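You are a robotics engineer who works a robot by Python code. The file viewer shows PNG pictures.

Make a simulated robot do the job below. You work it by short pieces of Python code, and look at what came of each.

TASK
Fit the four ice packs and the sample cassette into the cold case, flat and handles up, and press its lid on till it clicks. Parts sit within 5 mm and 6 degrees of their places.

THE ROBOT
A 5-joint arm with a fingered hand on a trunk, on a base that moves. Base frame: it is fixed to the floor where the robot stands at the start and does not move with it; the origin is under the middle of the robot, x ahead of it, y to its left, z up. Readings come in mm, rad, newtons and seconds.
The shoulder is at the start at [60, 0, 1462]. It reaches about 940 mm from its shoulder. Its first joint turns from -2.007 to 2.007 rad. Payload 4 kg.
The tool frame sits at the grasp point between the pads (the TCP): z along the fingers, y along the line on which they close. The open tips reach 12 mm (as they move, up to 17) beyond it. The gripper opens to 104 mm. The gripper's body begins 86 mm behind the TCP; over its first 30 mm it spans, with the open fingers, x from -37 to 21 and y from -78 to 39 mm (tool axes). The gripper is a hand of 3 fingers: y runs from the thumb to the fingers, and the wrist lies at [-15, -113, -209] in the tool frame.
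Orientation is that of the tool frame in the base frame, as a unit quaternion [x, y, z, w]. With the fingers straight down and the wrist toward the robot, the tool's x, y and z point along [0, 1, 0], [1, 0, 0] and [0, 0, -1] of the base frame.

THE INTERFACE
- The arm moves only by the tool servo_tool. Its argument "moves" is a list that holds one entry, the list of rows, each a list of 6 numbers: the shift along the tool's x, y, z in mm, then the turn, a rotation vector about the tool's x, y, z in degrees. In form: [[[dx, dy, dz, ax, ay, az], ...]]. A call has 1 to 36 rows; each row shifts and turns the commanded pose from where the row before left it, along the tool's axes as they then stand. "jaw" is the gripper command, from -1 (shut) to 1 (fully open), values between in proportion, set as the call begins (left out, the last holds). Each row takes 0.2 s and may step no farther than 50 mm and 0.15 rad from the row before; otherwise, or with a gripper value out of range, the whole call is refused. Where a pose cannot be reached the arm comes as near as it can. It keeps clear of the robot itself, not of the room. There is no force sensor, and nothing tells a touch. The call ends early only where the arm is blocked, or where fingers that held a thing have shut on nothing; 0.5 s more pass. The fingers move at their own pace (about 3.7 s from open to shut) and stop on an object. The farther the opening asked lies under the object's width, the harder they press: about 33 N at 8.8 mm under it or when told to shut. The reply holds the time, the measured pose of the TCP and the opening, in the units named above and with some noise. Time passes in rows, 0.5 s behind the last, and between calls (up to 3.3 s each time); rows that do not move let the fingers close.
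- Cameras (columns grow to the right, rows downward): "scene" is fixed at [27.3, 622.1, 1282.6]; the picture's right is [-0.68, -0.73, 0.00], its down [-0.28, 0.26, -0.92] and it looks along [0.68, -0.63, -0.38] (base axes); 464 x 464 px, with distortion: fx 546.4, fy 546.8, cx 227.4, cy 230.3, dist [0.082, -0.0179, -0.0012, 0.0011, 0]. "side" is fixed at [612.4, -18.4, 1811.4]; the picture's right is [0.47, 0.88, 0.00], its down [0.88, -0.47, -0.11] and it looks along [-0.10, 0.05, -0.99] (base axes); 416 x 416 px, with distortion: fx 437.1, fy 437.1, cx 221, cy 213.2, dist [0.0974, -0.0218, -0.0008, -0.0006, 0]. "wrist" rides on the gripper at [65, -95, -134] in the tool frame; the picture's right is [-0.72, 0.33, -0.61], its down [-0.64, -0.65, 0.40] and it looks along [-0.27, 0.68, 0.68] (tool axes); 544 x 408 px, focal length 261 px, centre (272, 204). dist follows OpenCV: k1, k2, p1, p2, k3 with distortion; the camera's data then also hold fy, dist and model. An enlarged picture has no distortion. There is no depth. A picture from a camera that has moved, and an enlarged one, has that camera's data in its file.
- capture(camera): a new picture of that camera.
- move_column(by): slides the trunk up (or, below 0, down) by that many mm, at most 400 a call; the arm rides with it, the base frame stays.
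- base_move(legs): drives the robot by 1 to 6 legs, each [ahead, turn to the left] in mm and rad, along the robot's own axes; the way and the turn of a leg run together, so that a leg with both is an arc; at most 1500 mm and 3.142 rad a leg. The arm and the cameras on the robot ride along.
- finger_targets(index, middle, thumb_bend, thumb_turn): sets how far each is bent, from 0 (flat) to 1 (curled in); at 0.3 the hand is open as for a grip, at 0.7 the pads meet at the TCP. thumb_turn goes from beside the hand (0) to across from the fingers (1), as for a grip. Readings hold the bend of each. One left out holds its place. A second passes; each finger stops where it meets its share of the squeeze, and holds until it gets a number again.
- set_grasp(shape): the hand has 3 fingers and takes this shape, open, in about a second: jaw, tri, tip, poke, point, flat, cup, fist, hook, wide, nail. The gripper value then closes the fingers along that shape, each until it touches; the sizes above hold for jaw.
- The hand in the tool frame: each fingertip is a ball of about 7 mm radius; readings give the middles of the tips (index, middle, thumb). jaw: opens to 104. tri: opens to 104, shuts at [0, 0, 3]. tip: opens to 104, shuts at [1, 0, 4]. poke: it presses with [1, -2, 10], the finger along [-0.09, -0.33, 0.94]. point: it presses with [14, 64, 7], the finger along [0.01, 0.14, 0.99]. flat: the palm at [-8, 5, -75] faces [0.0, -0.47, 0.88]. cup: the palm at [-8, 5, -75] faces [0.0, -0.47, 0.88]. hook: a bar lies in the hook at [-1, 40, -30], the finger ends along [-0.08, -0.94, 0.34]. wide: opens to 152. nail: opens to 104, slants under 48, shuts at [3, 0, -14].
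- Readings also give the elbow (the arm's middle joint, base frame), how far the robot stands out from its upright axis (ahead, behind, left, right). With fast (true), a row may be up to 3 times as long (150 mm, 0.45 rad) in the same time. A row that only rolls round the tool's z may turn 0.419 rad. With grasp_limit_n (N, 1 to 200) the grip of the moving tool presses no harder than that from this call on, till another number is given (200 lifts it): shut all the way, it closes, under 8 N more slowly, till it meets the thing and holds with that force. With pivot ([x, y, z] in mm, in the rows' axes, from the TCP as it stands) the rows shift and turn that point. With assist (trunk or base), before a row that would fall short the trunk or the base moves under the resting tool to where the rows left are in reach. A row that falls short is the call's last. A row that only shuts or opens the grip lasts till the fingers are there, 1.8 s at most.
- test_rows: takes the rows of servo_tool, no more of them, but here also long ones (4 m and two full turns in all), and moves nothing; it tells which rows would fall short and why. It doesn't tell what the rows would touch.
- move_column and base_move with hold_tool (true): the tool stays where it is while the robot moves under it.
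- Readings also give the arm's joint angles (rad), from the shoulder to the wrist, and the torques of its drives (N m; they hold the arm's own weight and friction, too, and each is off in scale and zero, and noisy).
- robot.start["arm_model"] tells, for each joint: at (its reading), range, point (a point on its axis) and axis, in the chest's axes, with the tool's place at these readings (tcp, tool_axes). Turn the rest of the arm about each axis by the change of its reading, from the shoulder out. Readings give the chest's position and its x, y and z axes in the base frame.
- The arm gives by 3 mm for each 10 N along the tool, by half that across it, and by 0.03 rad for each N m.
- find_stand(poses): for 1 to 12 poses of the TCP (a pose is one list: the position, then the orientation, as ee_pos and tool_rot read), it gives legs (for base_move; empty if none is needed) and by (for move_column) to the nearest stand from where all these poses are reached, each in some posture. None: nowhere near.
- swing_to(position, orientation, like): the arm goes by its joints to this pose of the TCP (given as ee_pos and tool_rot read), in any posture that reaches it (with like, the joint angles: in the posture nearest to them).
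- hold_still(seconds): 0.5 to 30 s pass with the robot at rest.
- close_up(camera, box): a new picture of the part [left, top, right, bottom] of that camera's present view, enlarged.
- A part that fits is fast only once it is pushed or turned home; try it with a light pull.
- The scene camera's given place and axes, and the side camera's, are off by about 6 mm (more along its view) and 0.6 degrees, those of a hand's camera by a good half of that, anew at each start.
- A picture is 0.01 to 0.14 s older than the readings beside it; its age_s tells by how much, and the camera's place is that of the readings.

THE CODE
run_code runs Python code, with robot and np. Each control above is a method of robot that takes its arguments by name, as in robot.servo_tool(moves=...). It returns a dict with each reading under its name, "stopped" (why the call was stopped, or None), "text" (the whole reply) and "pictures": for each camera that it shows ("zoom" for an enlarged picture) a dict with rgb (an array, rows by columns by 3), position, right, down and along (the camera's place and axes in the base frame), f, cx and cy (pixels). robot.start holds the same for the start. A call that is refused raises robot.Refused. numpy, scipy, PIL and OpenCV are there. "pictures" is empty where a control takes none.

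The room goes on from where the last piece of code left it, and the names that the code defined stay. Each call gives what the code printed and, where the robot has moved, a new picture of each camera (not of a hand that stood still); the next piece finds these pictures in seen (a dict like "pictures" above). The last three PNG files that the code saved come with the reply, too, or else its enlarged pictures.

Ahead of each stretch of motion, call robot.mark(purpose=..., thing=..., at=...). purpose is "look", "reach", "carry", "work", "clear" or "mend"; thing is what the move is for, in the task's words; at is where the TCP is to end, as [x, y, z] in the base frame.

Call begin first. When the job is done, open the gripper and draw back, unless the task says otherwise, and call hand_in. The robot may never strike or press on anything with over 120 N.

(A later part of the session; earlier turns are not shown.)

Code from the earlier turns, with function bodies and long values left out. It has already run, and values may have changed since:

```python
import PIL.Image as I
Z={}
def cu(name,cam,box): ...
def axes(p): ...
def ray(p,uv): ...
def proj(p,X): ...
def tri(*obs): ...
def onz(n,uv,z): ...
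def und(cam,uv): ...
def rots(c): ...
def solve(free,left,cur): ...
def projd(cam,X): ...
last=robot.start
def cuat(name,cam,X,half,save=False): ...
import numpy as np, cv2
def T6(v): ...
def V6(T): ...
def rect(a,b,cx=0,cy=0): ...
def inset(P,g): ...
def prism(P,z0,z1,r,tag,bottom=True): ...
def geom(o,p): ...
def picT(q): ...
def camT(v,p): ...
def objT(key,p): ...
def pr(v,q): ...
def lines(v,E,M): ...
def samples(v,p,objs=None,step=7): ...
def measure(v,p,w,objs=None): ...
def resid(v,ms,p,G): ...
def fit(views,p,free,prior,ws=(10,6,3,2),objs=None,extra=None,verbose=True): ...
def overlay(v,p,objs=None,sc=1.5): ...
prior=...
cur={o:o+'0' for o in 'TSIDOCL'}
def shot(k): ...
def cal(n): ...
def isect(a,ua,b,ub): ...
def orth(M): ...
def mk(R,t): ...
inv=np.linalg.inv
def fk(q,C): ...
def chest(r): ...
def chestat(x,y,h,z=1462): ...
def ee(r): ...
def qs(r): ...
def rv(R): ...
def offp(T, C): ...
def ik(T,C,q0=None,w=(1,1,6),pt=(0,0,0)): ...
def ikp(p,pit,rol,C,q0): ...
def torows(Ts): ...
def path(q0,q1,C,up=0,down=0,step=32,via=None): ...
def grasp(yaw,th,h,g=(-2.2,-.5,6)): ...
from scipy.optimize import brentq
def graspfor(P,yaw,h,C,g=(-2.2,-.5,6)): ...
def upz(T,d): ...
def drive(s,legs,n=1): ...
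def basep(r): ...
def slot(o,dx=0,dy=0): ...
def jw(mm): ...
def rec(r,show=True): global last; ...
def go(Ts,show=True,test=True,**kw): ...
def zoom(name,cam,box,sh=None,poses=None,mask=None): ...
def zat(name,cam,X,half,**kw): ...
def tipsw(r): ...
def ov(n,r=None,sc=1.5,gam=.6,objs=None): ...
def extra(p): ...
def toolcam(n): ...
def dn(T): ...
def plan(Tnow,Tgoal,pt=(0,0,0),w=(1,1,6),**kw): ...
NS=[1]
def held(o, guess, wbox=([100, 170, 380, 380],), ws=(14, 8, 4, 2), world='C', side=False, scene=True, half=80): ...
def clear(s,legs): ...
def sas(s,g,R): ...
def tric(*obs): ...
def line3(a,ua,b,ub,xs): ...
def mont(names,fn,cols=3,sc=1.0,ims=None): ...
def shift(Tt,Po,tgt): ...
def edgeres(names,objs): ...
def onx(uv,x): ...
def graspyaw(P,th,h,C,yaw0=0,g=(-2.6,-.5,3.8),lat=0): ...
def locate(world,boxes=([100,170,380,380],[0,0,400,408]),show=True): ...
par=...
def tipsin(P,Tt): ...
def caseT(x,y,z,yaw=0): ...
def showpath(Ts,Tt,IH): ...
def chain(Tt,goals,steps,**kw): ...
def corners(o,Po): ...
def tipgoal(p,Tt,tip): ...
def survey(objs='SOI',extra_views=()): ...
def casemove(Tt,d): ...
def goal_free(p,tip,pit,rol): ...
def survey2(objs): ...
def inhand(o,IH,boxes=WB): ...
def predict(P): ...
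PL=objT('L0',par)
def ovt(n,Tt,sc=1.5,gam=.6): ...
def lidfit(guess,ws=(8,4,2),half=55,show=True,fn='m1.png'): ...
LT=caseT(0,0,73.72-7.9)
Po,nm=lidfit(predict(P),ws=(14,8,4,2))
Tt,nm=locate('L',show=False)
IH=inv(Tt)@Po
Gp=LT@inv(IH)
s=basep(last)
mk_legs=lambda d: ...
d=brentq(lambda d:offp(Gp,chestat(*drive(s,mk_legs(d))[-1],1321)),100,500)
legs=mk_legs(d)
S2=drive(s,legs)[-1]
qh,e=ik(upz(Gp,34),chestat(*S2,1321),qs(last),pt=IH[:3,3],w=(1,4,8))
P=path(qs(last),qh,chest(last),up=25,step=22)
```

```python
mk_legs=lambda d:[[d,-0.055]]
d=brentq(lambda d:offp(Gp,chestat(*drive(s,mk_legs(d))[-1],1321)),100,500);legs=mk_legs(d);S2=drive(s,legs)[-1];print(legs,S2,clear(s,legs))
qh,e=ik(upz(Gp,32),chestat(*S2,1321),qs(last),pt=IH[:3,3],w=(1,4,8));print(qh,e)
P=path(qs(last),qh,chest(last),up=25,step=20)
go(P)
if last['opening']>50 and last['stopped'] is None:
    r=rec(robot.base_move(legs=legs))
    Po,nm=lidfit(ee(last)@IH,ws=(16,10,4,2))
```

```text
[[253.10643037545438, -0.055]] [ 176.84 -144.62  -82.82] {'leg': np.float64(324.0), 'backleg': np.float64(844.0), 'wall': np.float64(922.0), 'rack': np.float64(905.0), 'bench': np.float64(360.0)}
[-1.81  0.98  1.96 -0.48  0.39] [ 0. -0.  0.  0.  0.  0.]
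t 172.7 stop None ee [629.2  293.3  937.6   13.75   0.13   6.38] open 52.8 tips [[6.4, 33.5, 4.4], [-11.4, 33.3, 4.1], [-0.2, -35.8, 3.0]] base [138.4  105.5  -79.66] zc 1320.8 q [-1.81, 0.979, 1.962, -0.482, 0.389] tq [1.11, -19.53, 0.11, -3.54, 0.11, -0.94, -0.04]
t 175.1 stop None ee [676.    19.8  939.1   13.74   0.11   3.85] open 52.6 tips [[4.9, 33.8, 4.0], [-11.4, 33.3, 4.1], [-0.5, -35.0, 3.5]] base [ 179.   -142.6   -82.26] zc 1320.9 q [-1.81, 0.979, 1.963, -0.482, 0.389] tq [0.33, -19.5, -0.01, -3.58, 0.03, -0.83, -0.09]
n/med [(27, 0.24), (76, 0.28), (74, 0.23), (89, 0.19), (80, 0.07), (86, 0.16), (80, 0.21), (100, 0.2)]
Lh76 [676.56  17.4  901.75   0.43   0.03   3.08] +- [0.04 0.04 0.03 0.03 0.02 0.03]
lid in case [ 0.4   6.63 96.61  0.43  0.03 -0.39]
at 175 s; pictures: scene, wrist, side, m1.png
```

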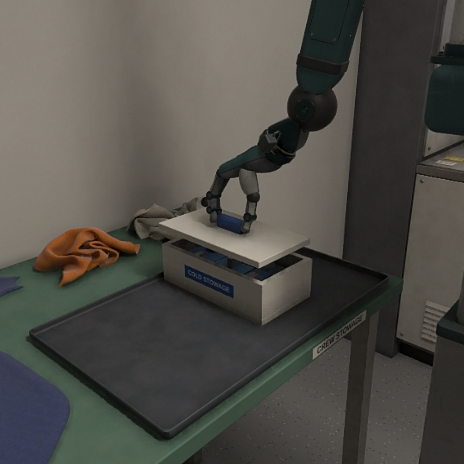

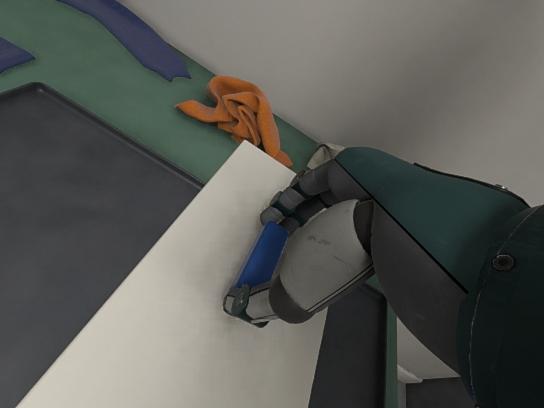

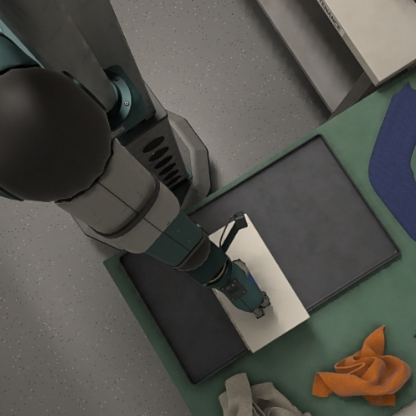

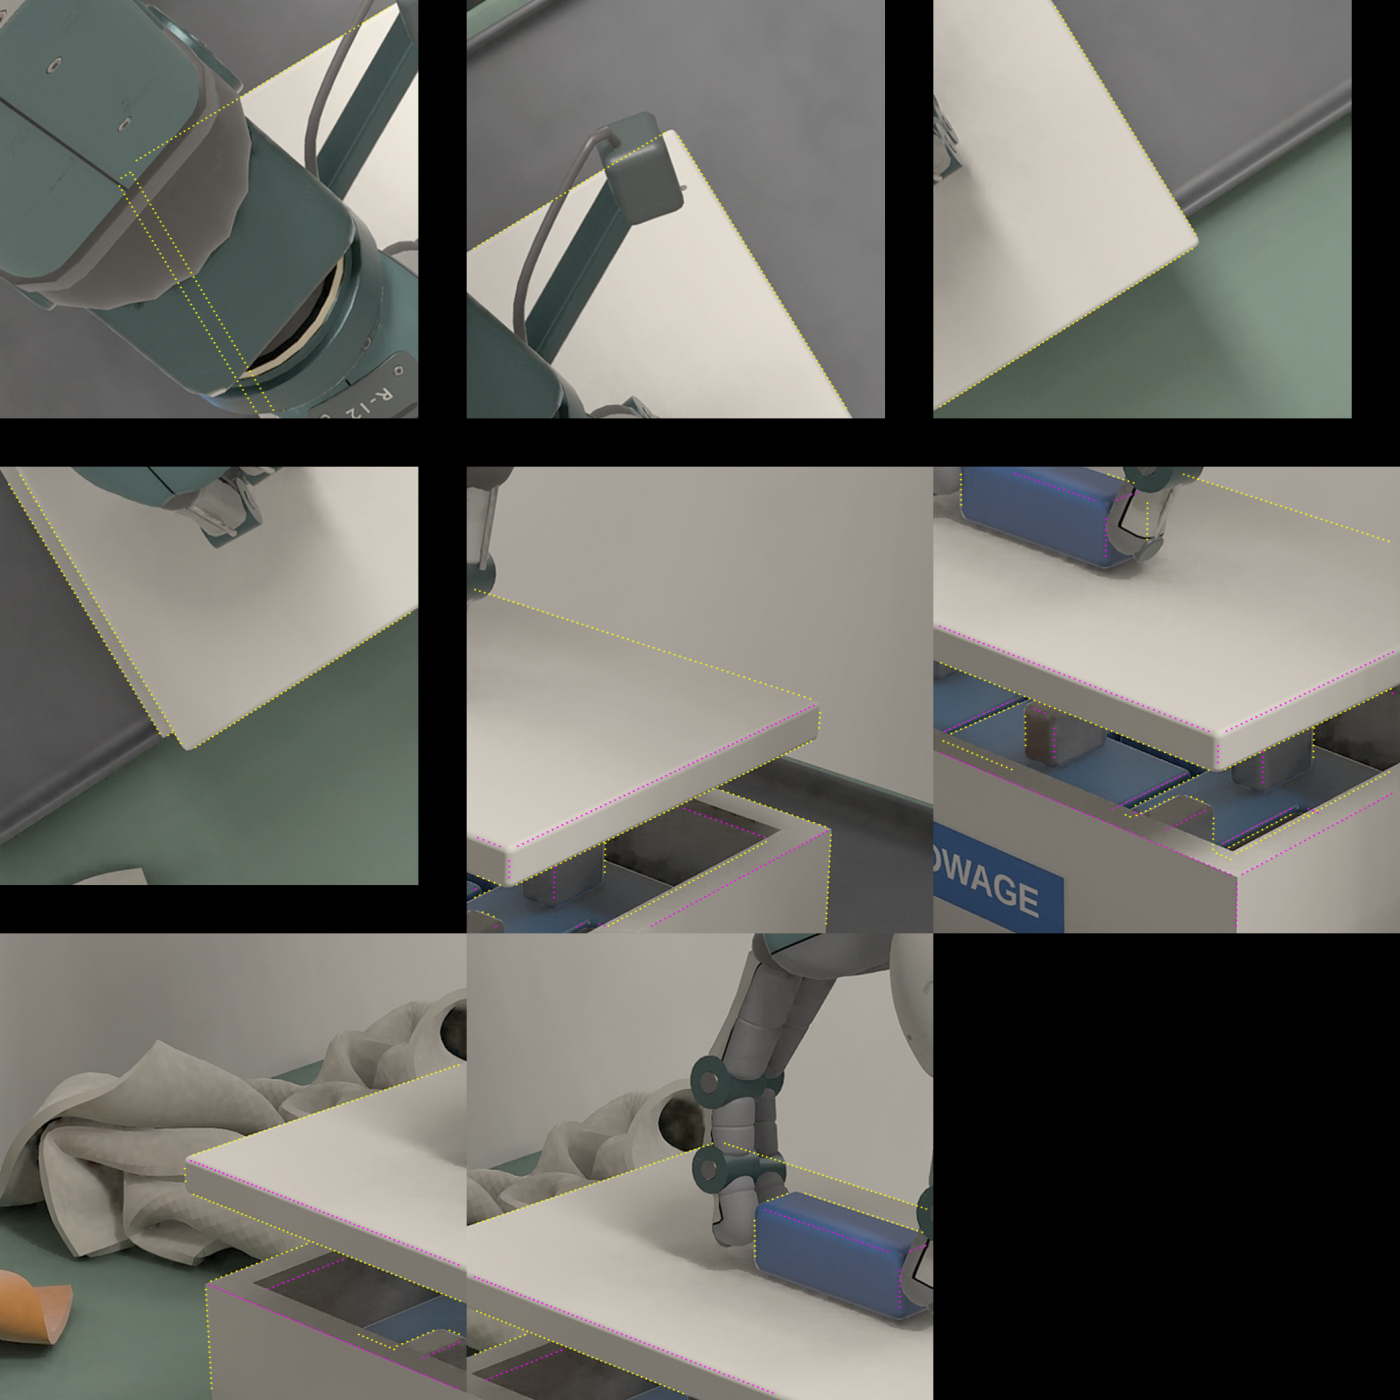

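```python
Tt,nm=locate('L',show=False);IH=inv(Tt)@Po;print(tipsin(Po,Tt).round(1))
Gh=caseT(0,0,77)@inv(IH);print(offp(Gh,chest(last)))
P=plan(Tt,Gh,pt=IH[:3,3],w=(1,4,8),step=12,down=5)
showpath(P,Tt,IH);print(V6(inv(objT(cur['C'],par))@predict(P)))
s=basep(last);d=brentq(lambda d:offp(Gh,chestat(*drive(s,[[d,0]])[-1],1321)),-100,100);print(d)
I.fromarray(ov(nm[0],last)).save('m1.png')
```

```text
n/med [(76, 0.05), (73, 0.07)]
k77 [ 0.6   0.51 -0.09 -0.12  0.09 -0.08] +- [0.34 0.35 0.33 0.08 0.09 0.08]
tool [678.02  19.29 938.4   13.57   0.16   3.73]
[[ 35.3   8.2  33.8]
 [ 34.9  -7.7  30. ]
 [-33.5   2.   33.2]]
1.6391398299334412
ik [-1.8   1.03  1.94 -0.5   0.37] [-0.    0.   -0.   -0.35 -0.01 -0.  ]
[[0.4, 6.8, 96.6], [0.3, 4.2, 90.9], [0.1, 1.2, 83.1], [0.0, 0.1, 77.0]]
[-0.    0.   77.   -0.35  0.01 -0.  ]
1.683693703157786
at 175 s; pictures: m1.png
```

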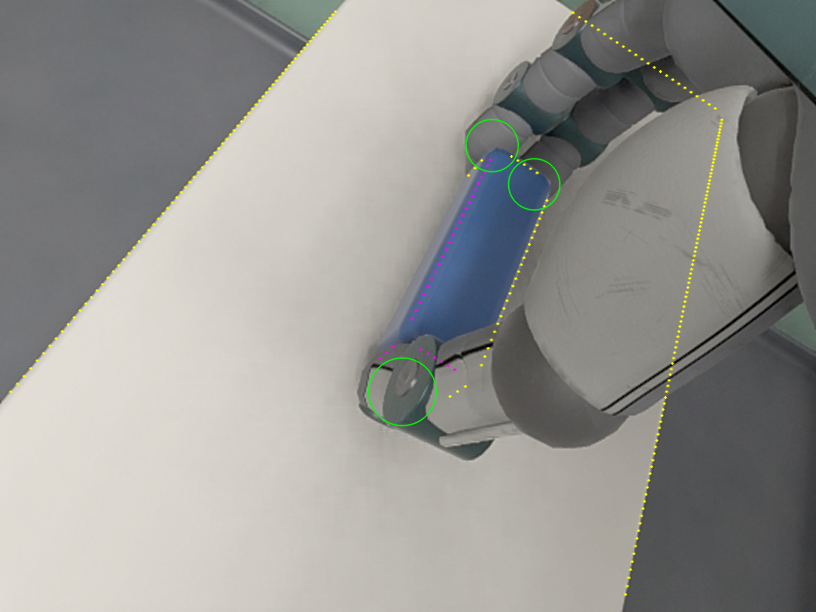

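```python
go(P)
Po,nm=lidfit(predict(P),ws=(6,3,2))
Tt=Po@inv(IH)
```

```text
t 176.0 stop None ee [676.    13.8  918.    13.     0.01   4.24] open 52.6 tips [[4.9, 33.8, 4.0], [-11.4, 33.3, 4.1], [-0.5, -35.0, 3.5]] base [ 179.2  -142.9   -82.26] zc 1320.9 q [-1.799, 1.031, 1.936, -0.504, 0.367] tq [0.14, -19.02, 0.29, -3.19, 0.07, -0.96, -0.03]
n/med [(29, 0.4), (86, 0.17), (75, 0.18), (88, 0.13), (79, 0.06), (88, 0.22), (79, 0.31), (99, 0.22)]
Lh78 [676.79  10.47 881.66  -0.39   0.07   3.48] +- [0.04 0.04 0.03 0.03 0.02 0.02]
lid in case [ 0.2  -0.3  76.52 -0.39  0.07  0.  ]
at 176 s; pictures: scene, wrist, side, m1.png
```

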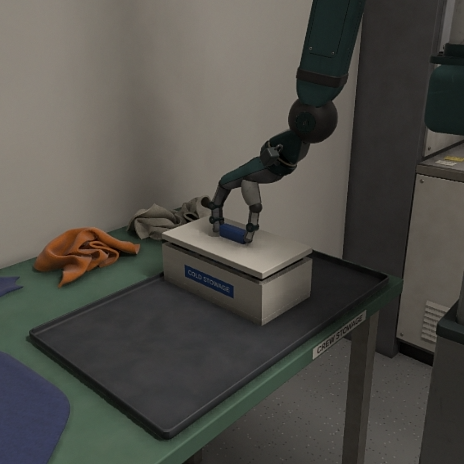

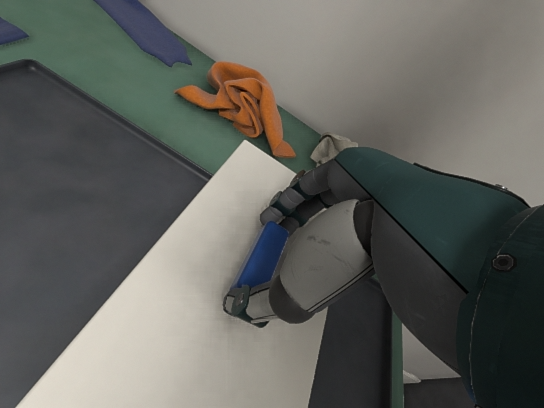

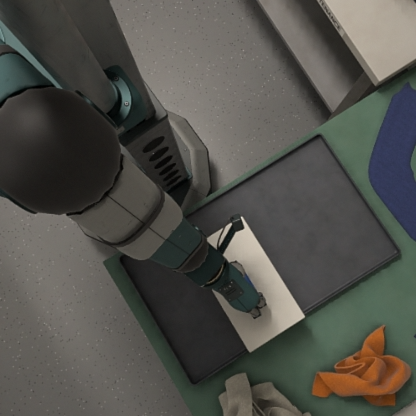

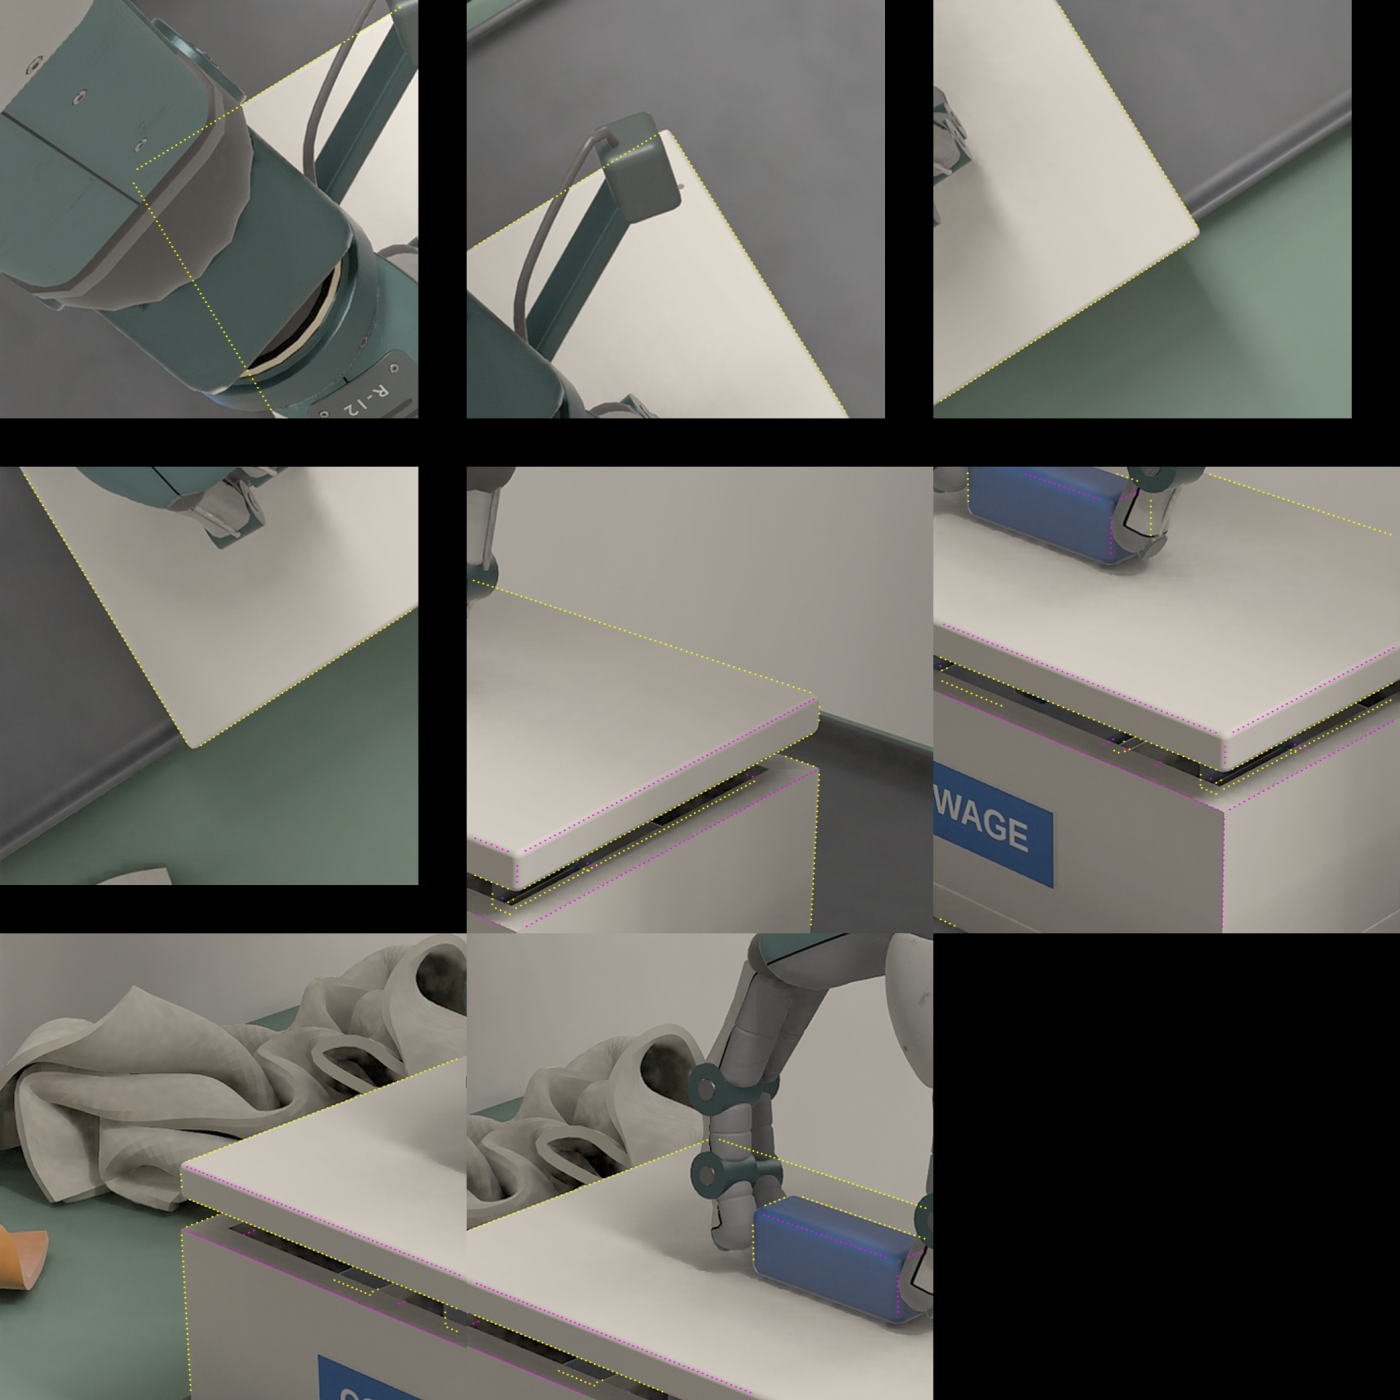

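```python
tq0=np.array(last['joint torques'])
P=plan(Tt,shift(Tt,Po,[0,0,65.5]),pt=IH[:3,3],w=(1,4,8),step=4)
showpath(P,Tt,IH)
go(P)
g=predict(P);Pcmd=g.copy();g[2,3]+=1.5
Po,nm=lidfit(g,ws=(6,3,2))
```

```text
ik [-1.8   1.06  1.92 -0.52  0.37] [ 0.   -0.   -0.    0.03  0.    0.  ]
[[0.3, -0.1, 76.5], [0.3, -0.1, 74.4], [0.2, 0.0, 71.0], [0.1, 0.1, 67.5], [0.1, 0.2, 65.5]]
t 177.0 stop None ee [677.1   12.3  908.8   13.09   0.1    4.09] open 53.1 tips [[6.0, 33.8, 4.4], [-11.4, 33.3, 4.1], [-0.9, -36.7, 3.2]] base [ 178.6  -143.1   -82.26] zc 1321.0 q [-1.799, 1.061, 1.918, -0.517, 0.37] tq [-0.14, -17.89, 0.47, -2.97, 0.15, -0.34, -0.14]
n/med [(28, 0.43), (97, 0.24), (72, 0.23), (90, 0.1), (80, 0.13), (88, 0.18), (79, 0.25), (101, 0.15)]
Lh79 [676.39  10.76 872.33  -0.04   0.05   3.78] +- [0.04 0.04 0.03 0.03 0.02 0.03]
lid in case [-0.17  0.02 67.2  -0.04  0.05  0.31]
at 177 s; pictures: scene, wrist, side, m1.png
```

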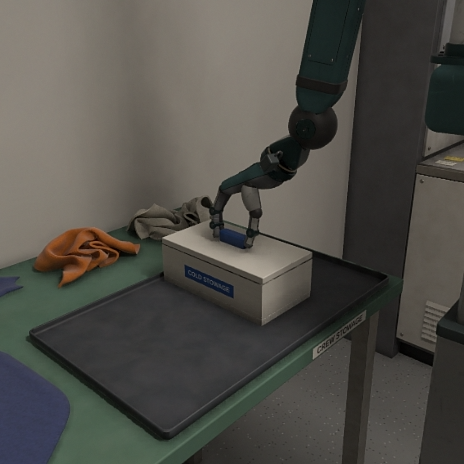

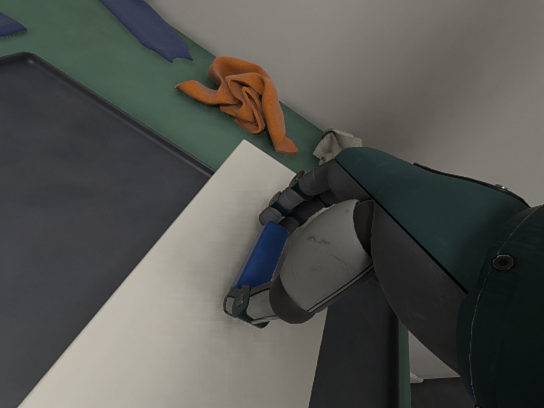

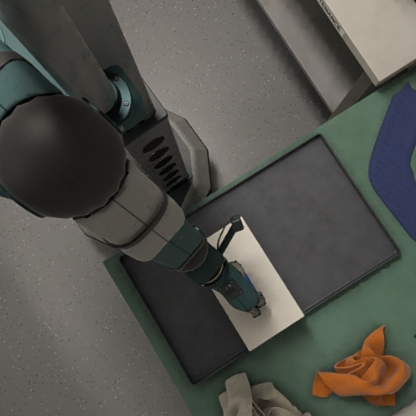

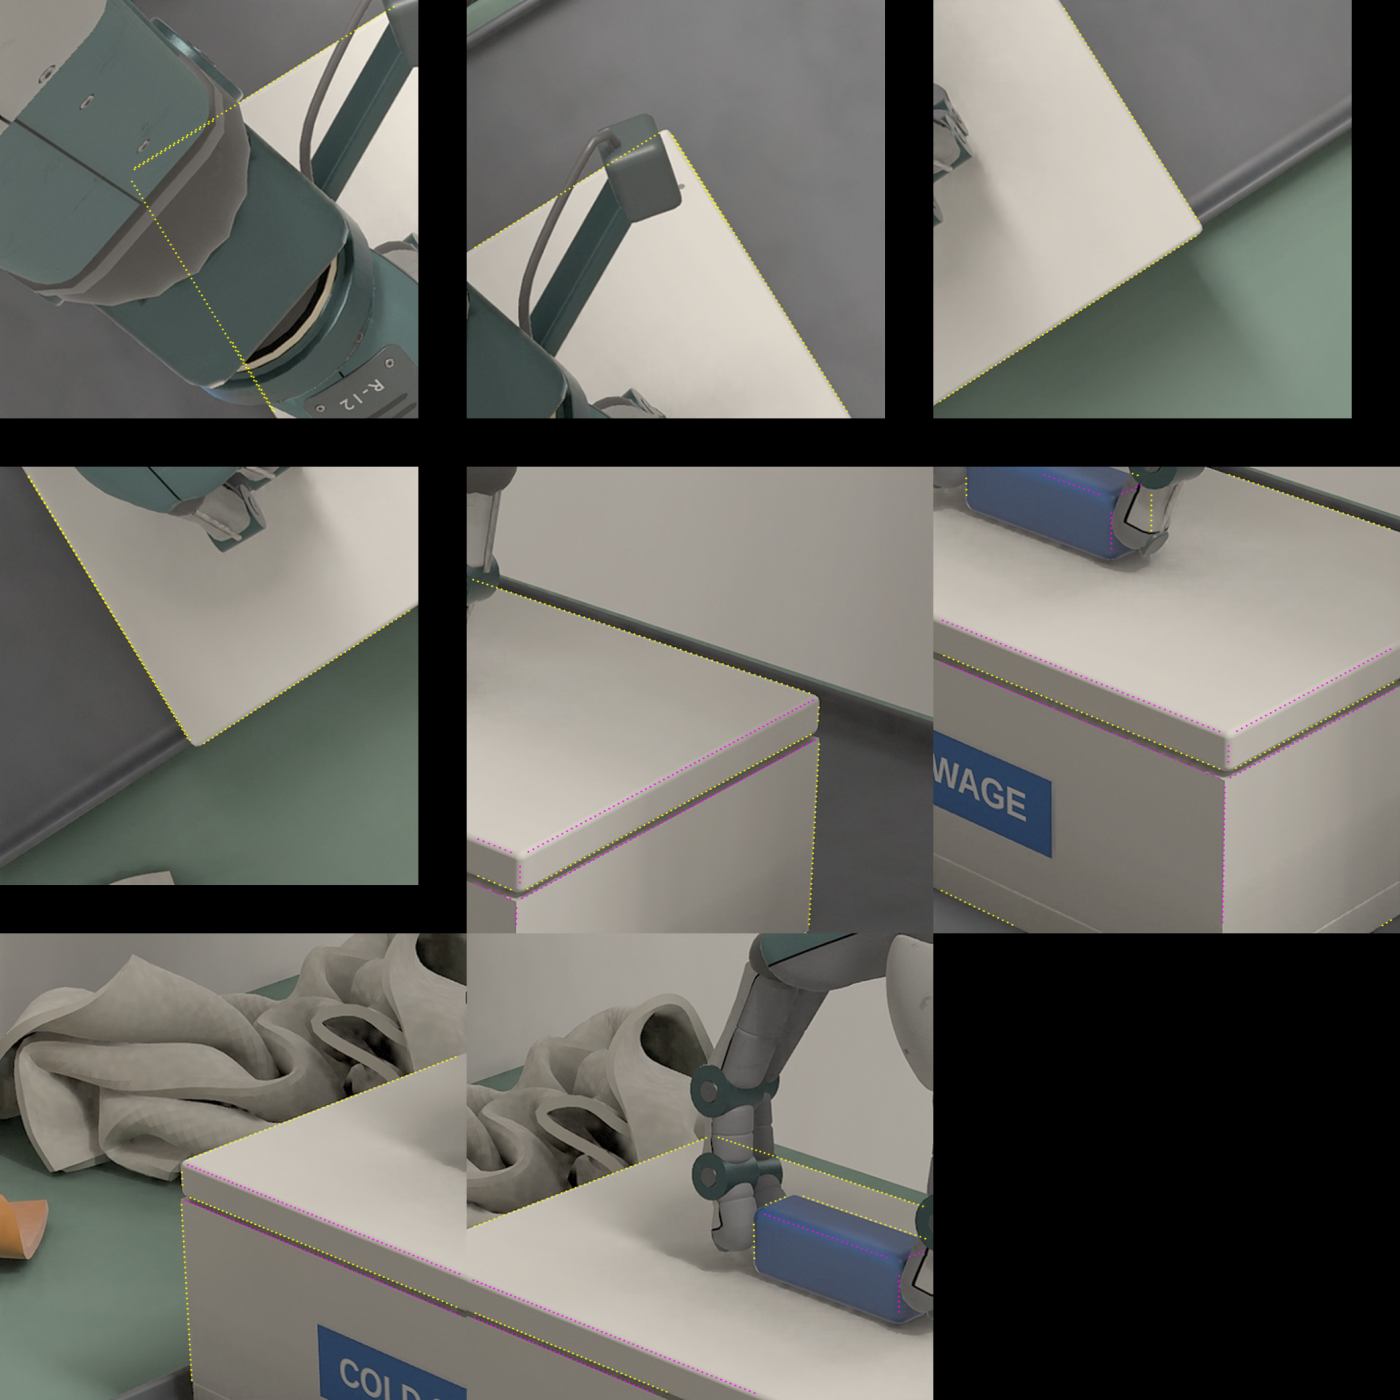

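```python
def gapviews(tag):
    out=[]
    for j,(a,b) in enumerate([(1,1),(-1,1),(-1,-1)]):
        X=(objT(cur['C'],par)@np.r_[a*112,b*60,76,1])[:3];zat(tag+str(j),'scene',X,20);out.append(Z[tag+str(j)]['rgb'][132:332,132:332])
    return out
gv0=gapviews('g0_')
Tt=Po@inv(IH)
robot.mark(purpose='work',thing='lid of the cold case',at=upz(Tt,-2)[:3,3].round().tolist())
P=plan(Tt,upz(Tt,-7),pt=IH[:3,3],w=(1,4,8),step=2.5);print(len(P))
go(P)
Po,nm=lidfit(upz(Po,-.7),ws=(5,3,2),show=False)
gv1=gapviews('g1_')
mont(None,'m1.png',3,ims=[cv2.resize(i,None,fx=2.5,fy=2.5,interpolation=cv2.INTER_CUBIC) for i in gv0+gv1])
```

```text
ik [-1.8   1.08  1.91 -0.52  0.37] [ 0. -0. -0.  0.  0.  0.]
5
t 177.9 stop None ee [676.7   14.3  906.9   13.16   0.02   4.08] open 53.3 tips [[6.0, 33.8, 4.4], [-11.4, 33.3, 4.1], [-0.9, -36.7, 3.2]] base [ 178.3  -144.2   -82.28] zc 1321.4 q [-1.801, 1.068, 1.913, -0.518, 0.37] tq [-1.04, -12.9, 0.03, -0.59, 0.09, 0.75, -0.17]
n/med [(28, 0.29), (97, 0.35), (74, 0.22), (95, 0.18), (79, 0.16), (88, 0.25), (79, 0.17), (104, 0.19)]
Lh80 [676.65  10.85 871.32  -0.03   0.04   3.79] +- [0.04 0.04 0.03 0.03 0.02 0.03]
lid in case [ 0.09  0.09 66.18 -0.03  0.04  0.32]
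at 178 s; pictures: scene, wrist, side, m1.png
```

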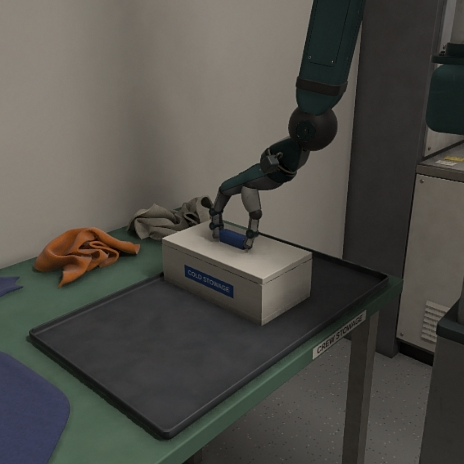

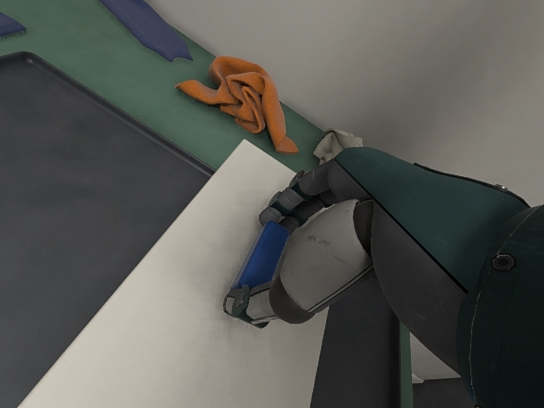

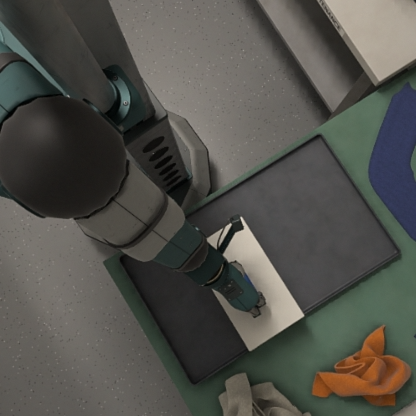

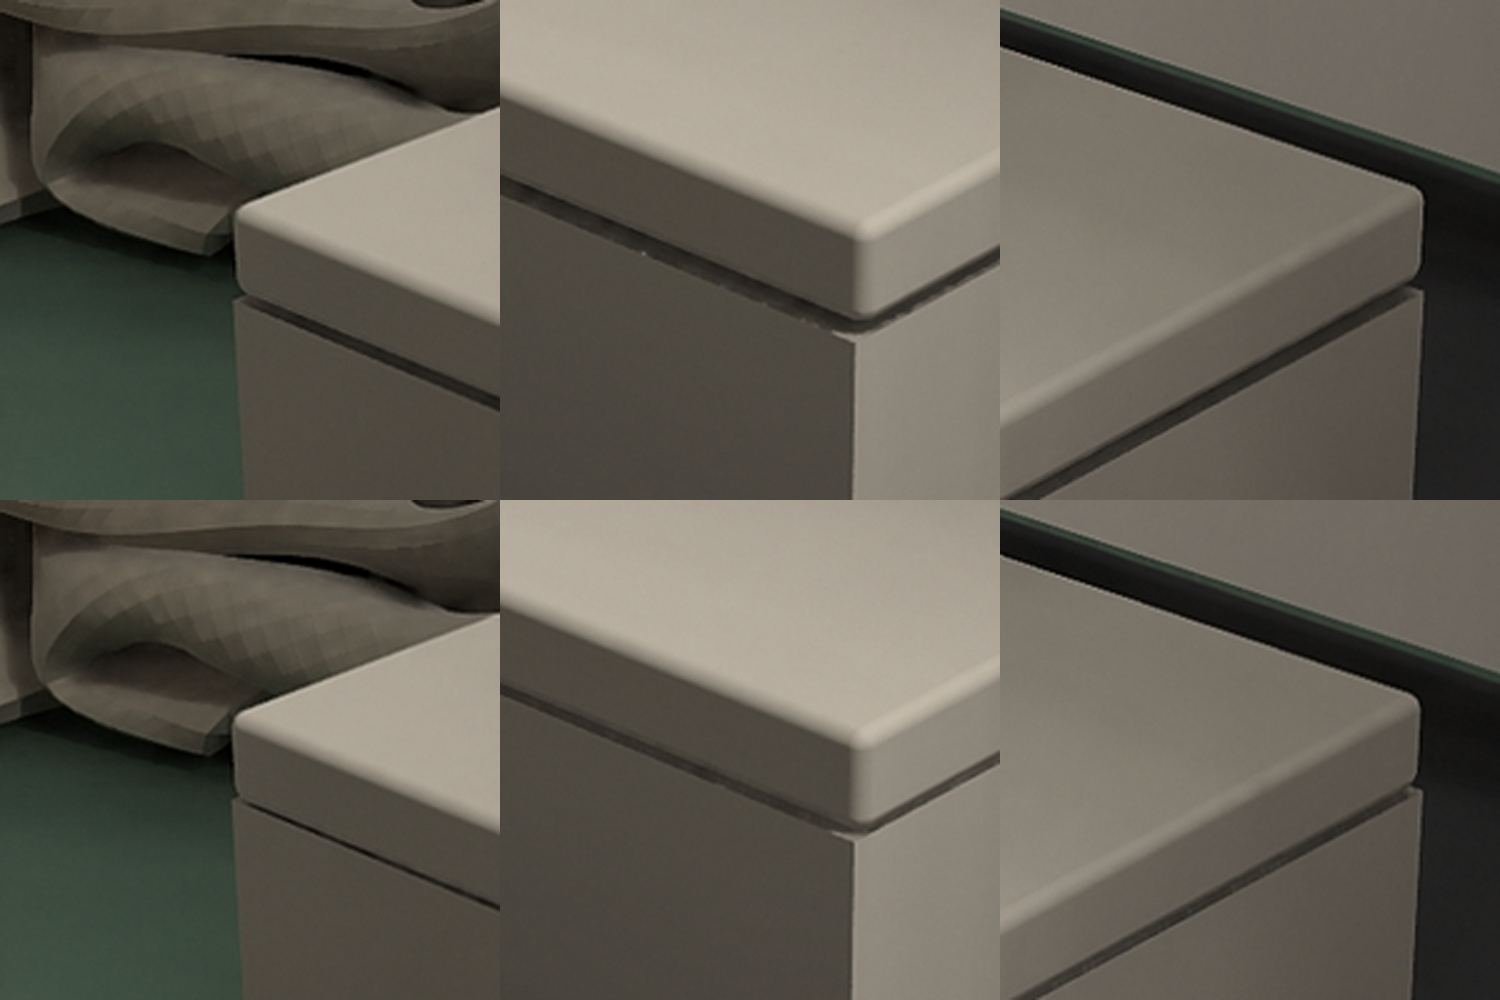

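```python
Tt=Po@inv(IH)
P=plan(Tt,upz(Tt,-10),pt=IH[:3,3],w=(1,4,8),step=3.5);print(len(P))
go(P)
Po,nm=lidfit(upz(Po,-.2),ws=(5,3,2),show=False)
gv2=gapviews('g2_')
mont(None,'m1.png',3,ims=[cv2.resize(i,None,fx=2.5,fy=2.5,interpolation=cv2.INTER_CUBIC) for i in gv1+gv2])
zat('cLh','scene',(676,11,915),55);I.fromarray(ov('cLh')).save('m2.png')
```

```text
ik [-1.8   1.1   1.89 -0.53  0.37] [-0.  0.  0. -0. -0. -0.]
5
t 179.0 stop None ee [677.6   13.7  904.3   13.22  -0.57   4.18] open 54.0 tips [[6.3, 33.2, 4.0], [-10.2, 32.8, 1.5], [1.0, -35.7, 3.2]] base [ 176.2  -143.    -82.26] zc 1320.9 q [-1.799, 1.082, 1.904, -0.532, 0.367] tq [-0.27, -3.8, -0.16, 1.21, 0.13, 2.44, -0.4]
n/med [(28, 0.05), (82, 0.22), (75, 0.2), (94, 0.27), (79, 0.04), (88, 0.1), (79, 0.17), (103, 0.24)]
Lh81 [676.59  10.8  871.24  -0.06  -0.03   3.84] +- [0.04 0.04 0.04 0.03 0.02 0.03]
lid in case [ 0.03  0.05 66.1  -0.06 -0.03  0.37]
at 179 s; pictures: scene, wrist, side, m1.png, m2.png
```

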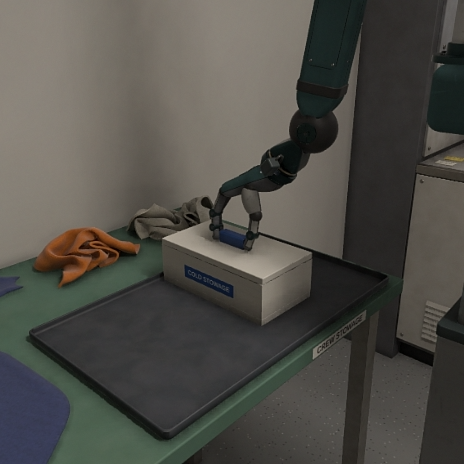

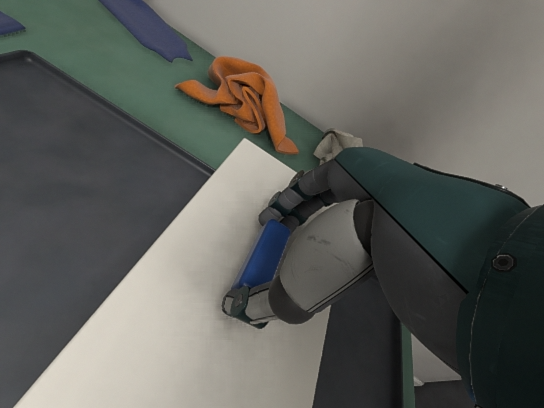

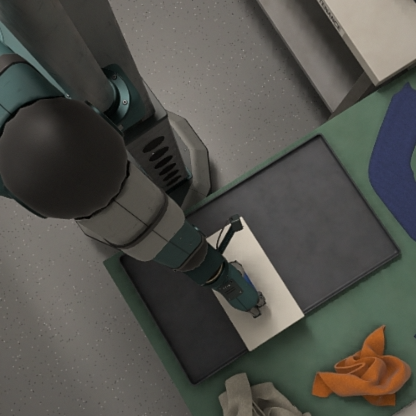

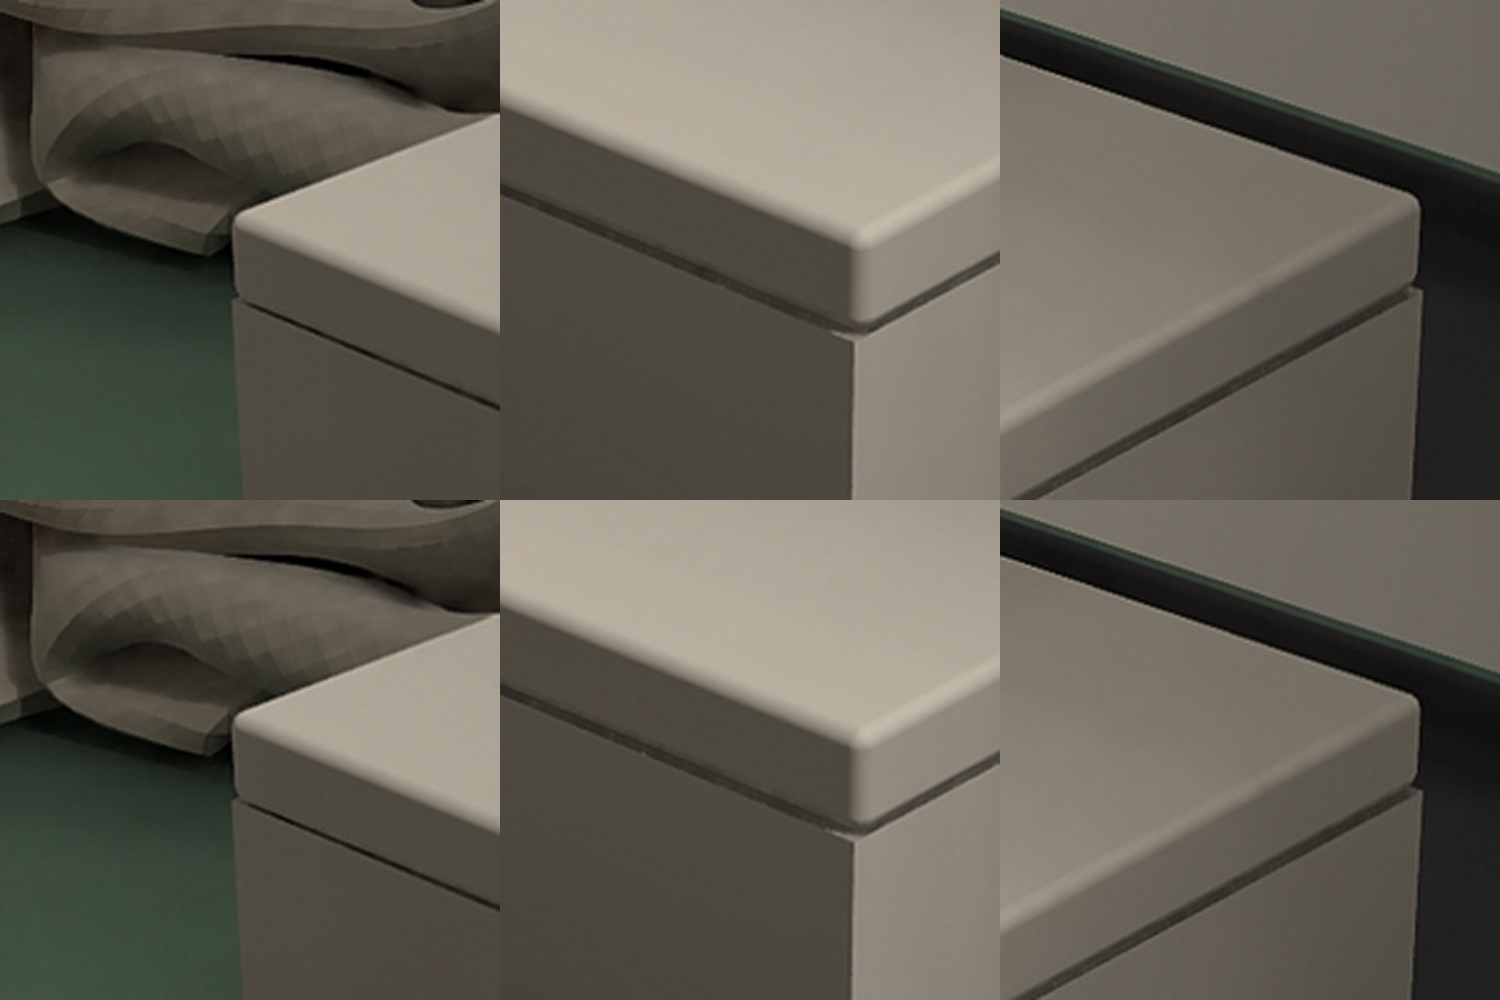

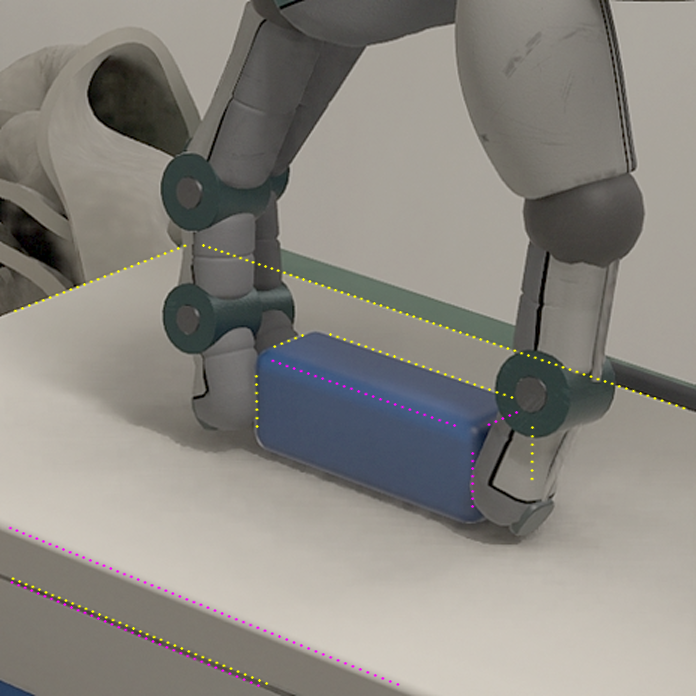

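```python
Tt=Po@inv(IH)
P=plan(Tt,upz(Tt,19.8),pt=IH[:3,3],w=(1,4,8),step=6);print(len(P))
go(P)
Po,nm=lidfit(upz(Po,.5),ws=(8,5,3,2),show=False)
gv3=gapviews('g3_')
mont(None,'m1.png',3,ims=[cv2.resize(i,None,fx=2.5,fy=2.5,interpolation=cv2.INTER_CUBIC) for i in gv2+gv3])
zat('cLh','scene',(676,11,870),140);I.fromarray(ov('cLh',sc=2)).save('m2.png')
```

```text
ik [-1.8   1.03  1.94 -0.51  0.37] [-0.  0. -0. -0. -0. -0.]
6
t 180.5 stop None ee [677.1   13.8  910.2   13.01   0.17   4.26] open 53.0 tips [[5.1, 34.0, 3.3], [-10.7, 33.3, 3.1], [0.5, -34.9, 3.1]] base [ 178.8  -141.5   -82.26] zc 1320.8 q [-1.801, 1.052, 1.925, -0.515, 0.368] tq [0.27, -19.24, -0.14, -3.74, 0.15, -0.8, -0.02]
n/med [(29, 1.07), (52, 0.24), (76, 0.11), (30, 0.24), (80, 0.11), (43, 1.13), (74, 0.27), (46, 0.85)]
Lh82 [676.2   12.12 872.91   0.44  -1.11   3.8 ] +- [0.05 0.04 0.06 0.07 0.03 0.03]
lid in case [-0.28  1.38 67.77  0.44 -1.11  0.32]
at 180 s; pictures: scene, wrist, side, m1.png, m2.png
```

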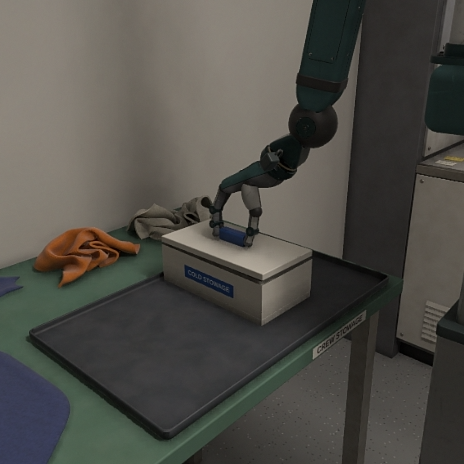

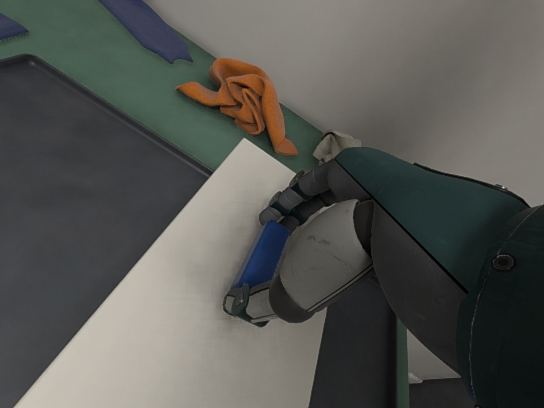

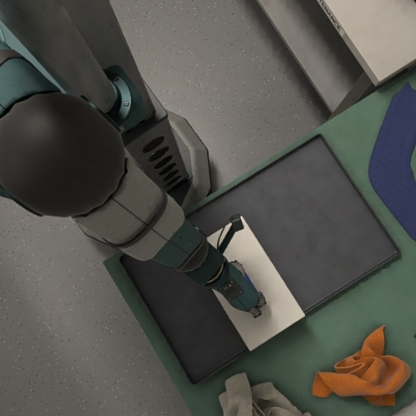

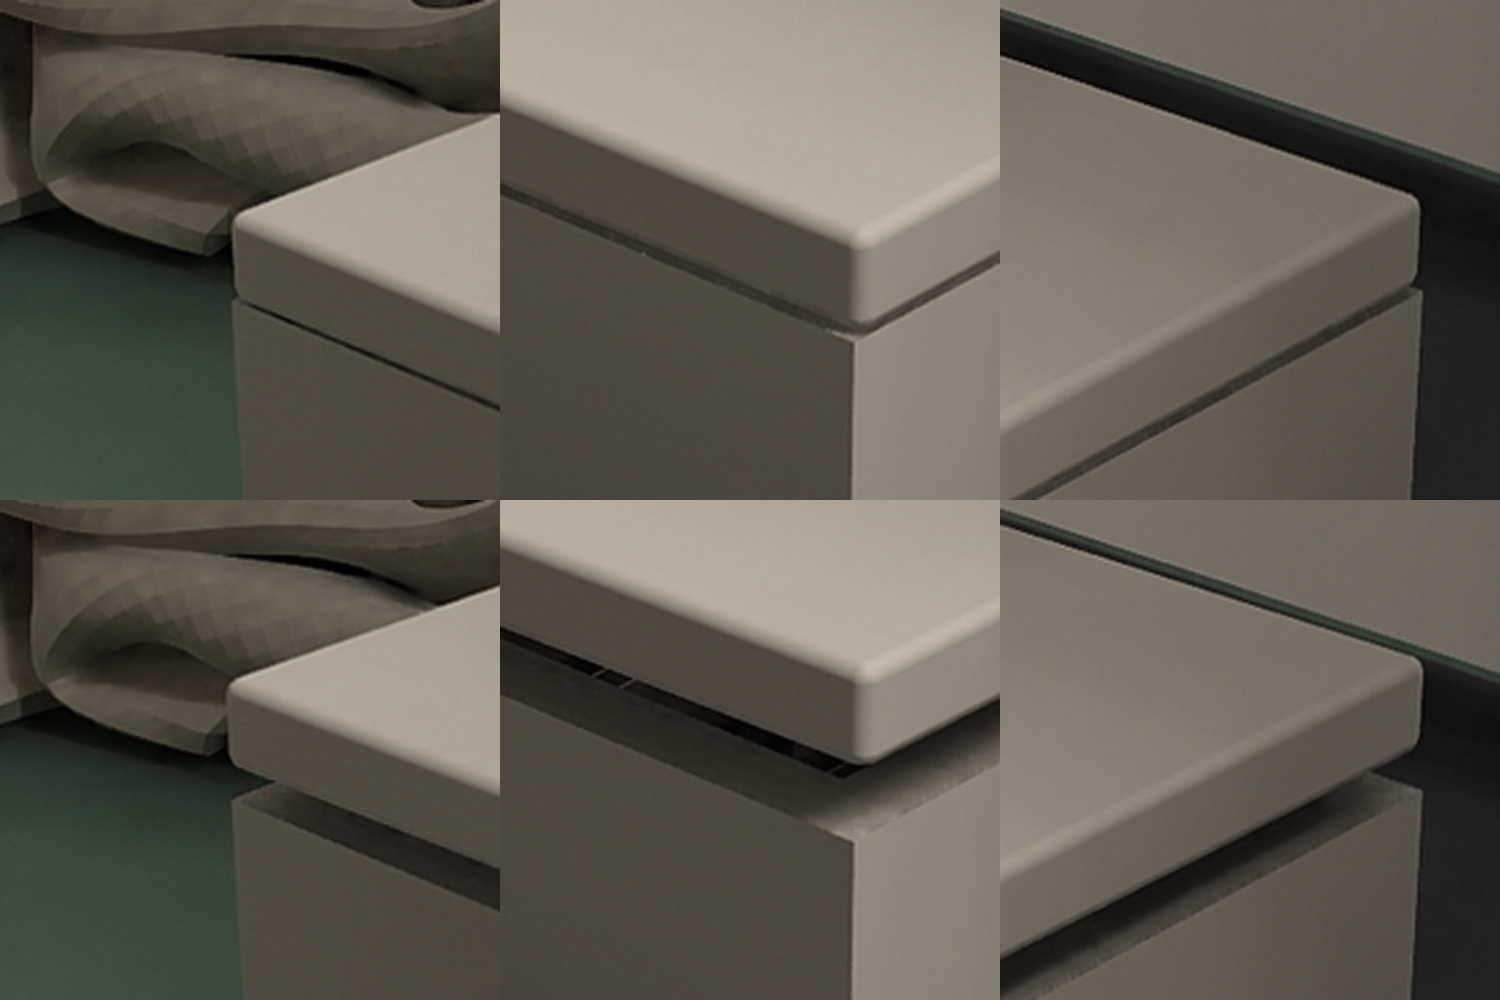

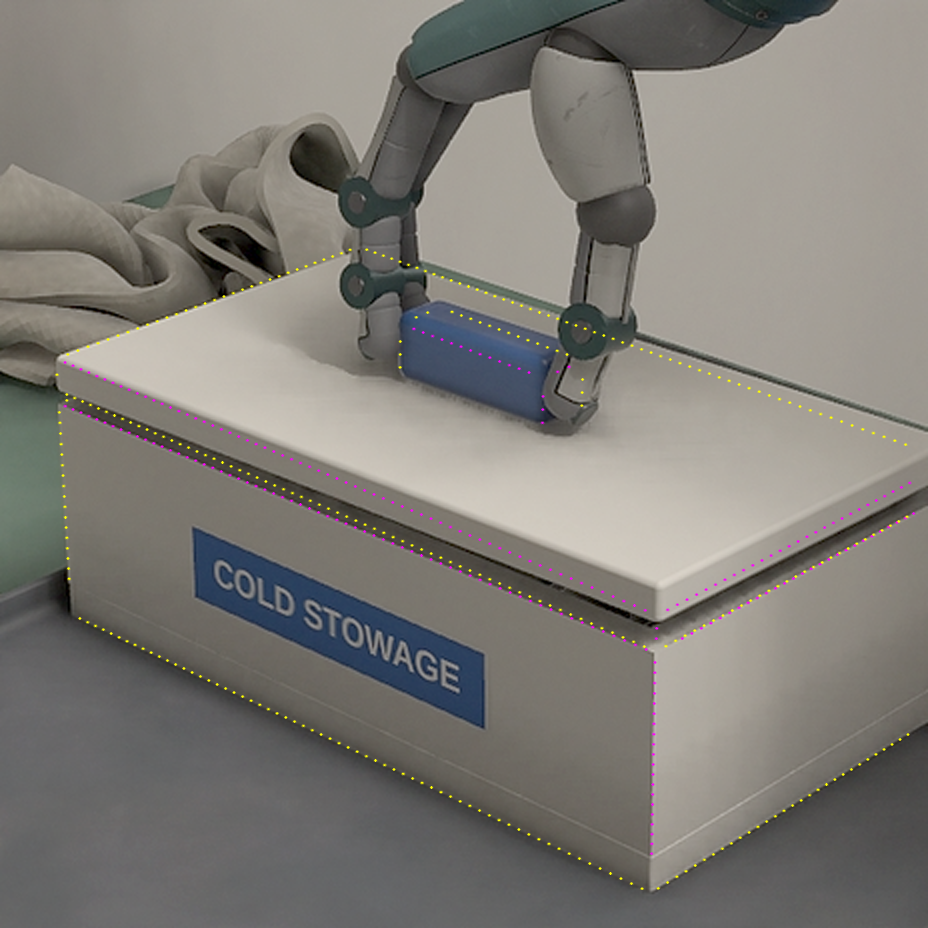

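```python
g=objT(cur['C'],par)@T6([0,0.3,70.3,1.1,0.7,0.3])
Po,nm=lidfit(g,ws=(4,3,2))
Tt,nm2=locate('L',show=False);IHn=inv(Tt)@Po;print(tipsin(Po,Tt).round(1),V6(inv(IH)@IHn))
print(last['text'])
```

```text
n/med [(28, 0.45), (96, 0.13), (74, 0.23), (96, 0.15), (79, 0.07), (88, 0.13), (79, 0.28), (104, 0.12)]
Lh83 [675.88  12.04 876.33   1.3    0.77   3.95] +- [0.04 0.04 0.03 0.03 0.02 0.03]
lid in case [-0.6   1.33 71.19  1.3   0.77  0.48]
n/med [(73, 0.07), (73, 0.08)]
k84 [-0.02  0.63  0.74 -0.02 -0.01 -0.  ] +- [0.34 0.34 0.33 0.08 0.08 0.08]
tool [676.57  13.25 911.29  12.88   0.09   4.13]
[[ 34.3   7.7  33.1]
 [ 33.7  -7.8  30.1]
 [-34.6   2.9  31.6]] [0.75 1.08 1.68 1.55 0.81 0.47]
t: 180.5
ee_pos: [677.1, 13.8, 910.2]
tool_rot: [0.676, 0.728, 0.076, -0.084]
opening: 53.0
shape: jaw
bend: [0.49, 0.49, 0.5, 1.0]
fingertips: [[5.1, 34.0, 3.3], [-10.7, 33.3, 3.1], [0.5, -34.9, 3.1]]
joint angles: [-1.801, 1.052, 0.0, 1.925, 0.0, -0.515, 0.368]
joint torques: [0.27, -19.24, -0.14, -3.74, 0.15, -0.8, -0.02]
elbow: [479.0, -87.7, 1456.4]
joints allow a turn about the tool's z of: [0.0, 0.0]
trunk travel left (down, up): [-833.0, 157.0]
robot x, y, heading: [177.5, -142.4, -1.436]
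stands out: [286.0, 286.0, 582.0, 326.0]
chest position: [178.8, -141.5, 1320.8]
chest axes: [[0.1346, -0.9909, 0.0001], [0.9909, 0.1346, -0.0004], [0.0004, 0.0002, 1.0]]
at 180 s; pictures: m1.png
```

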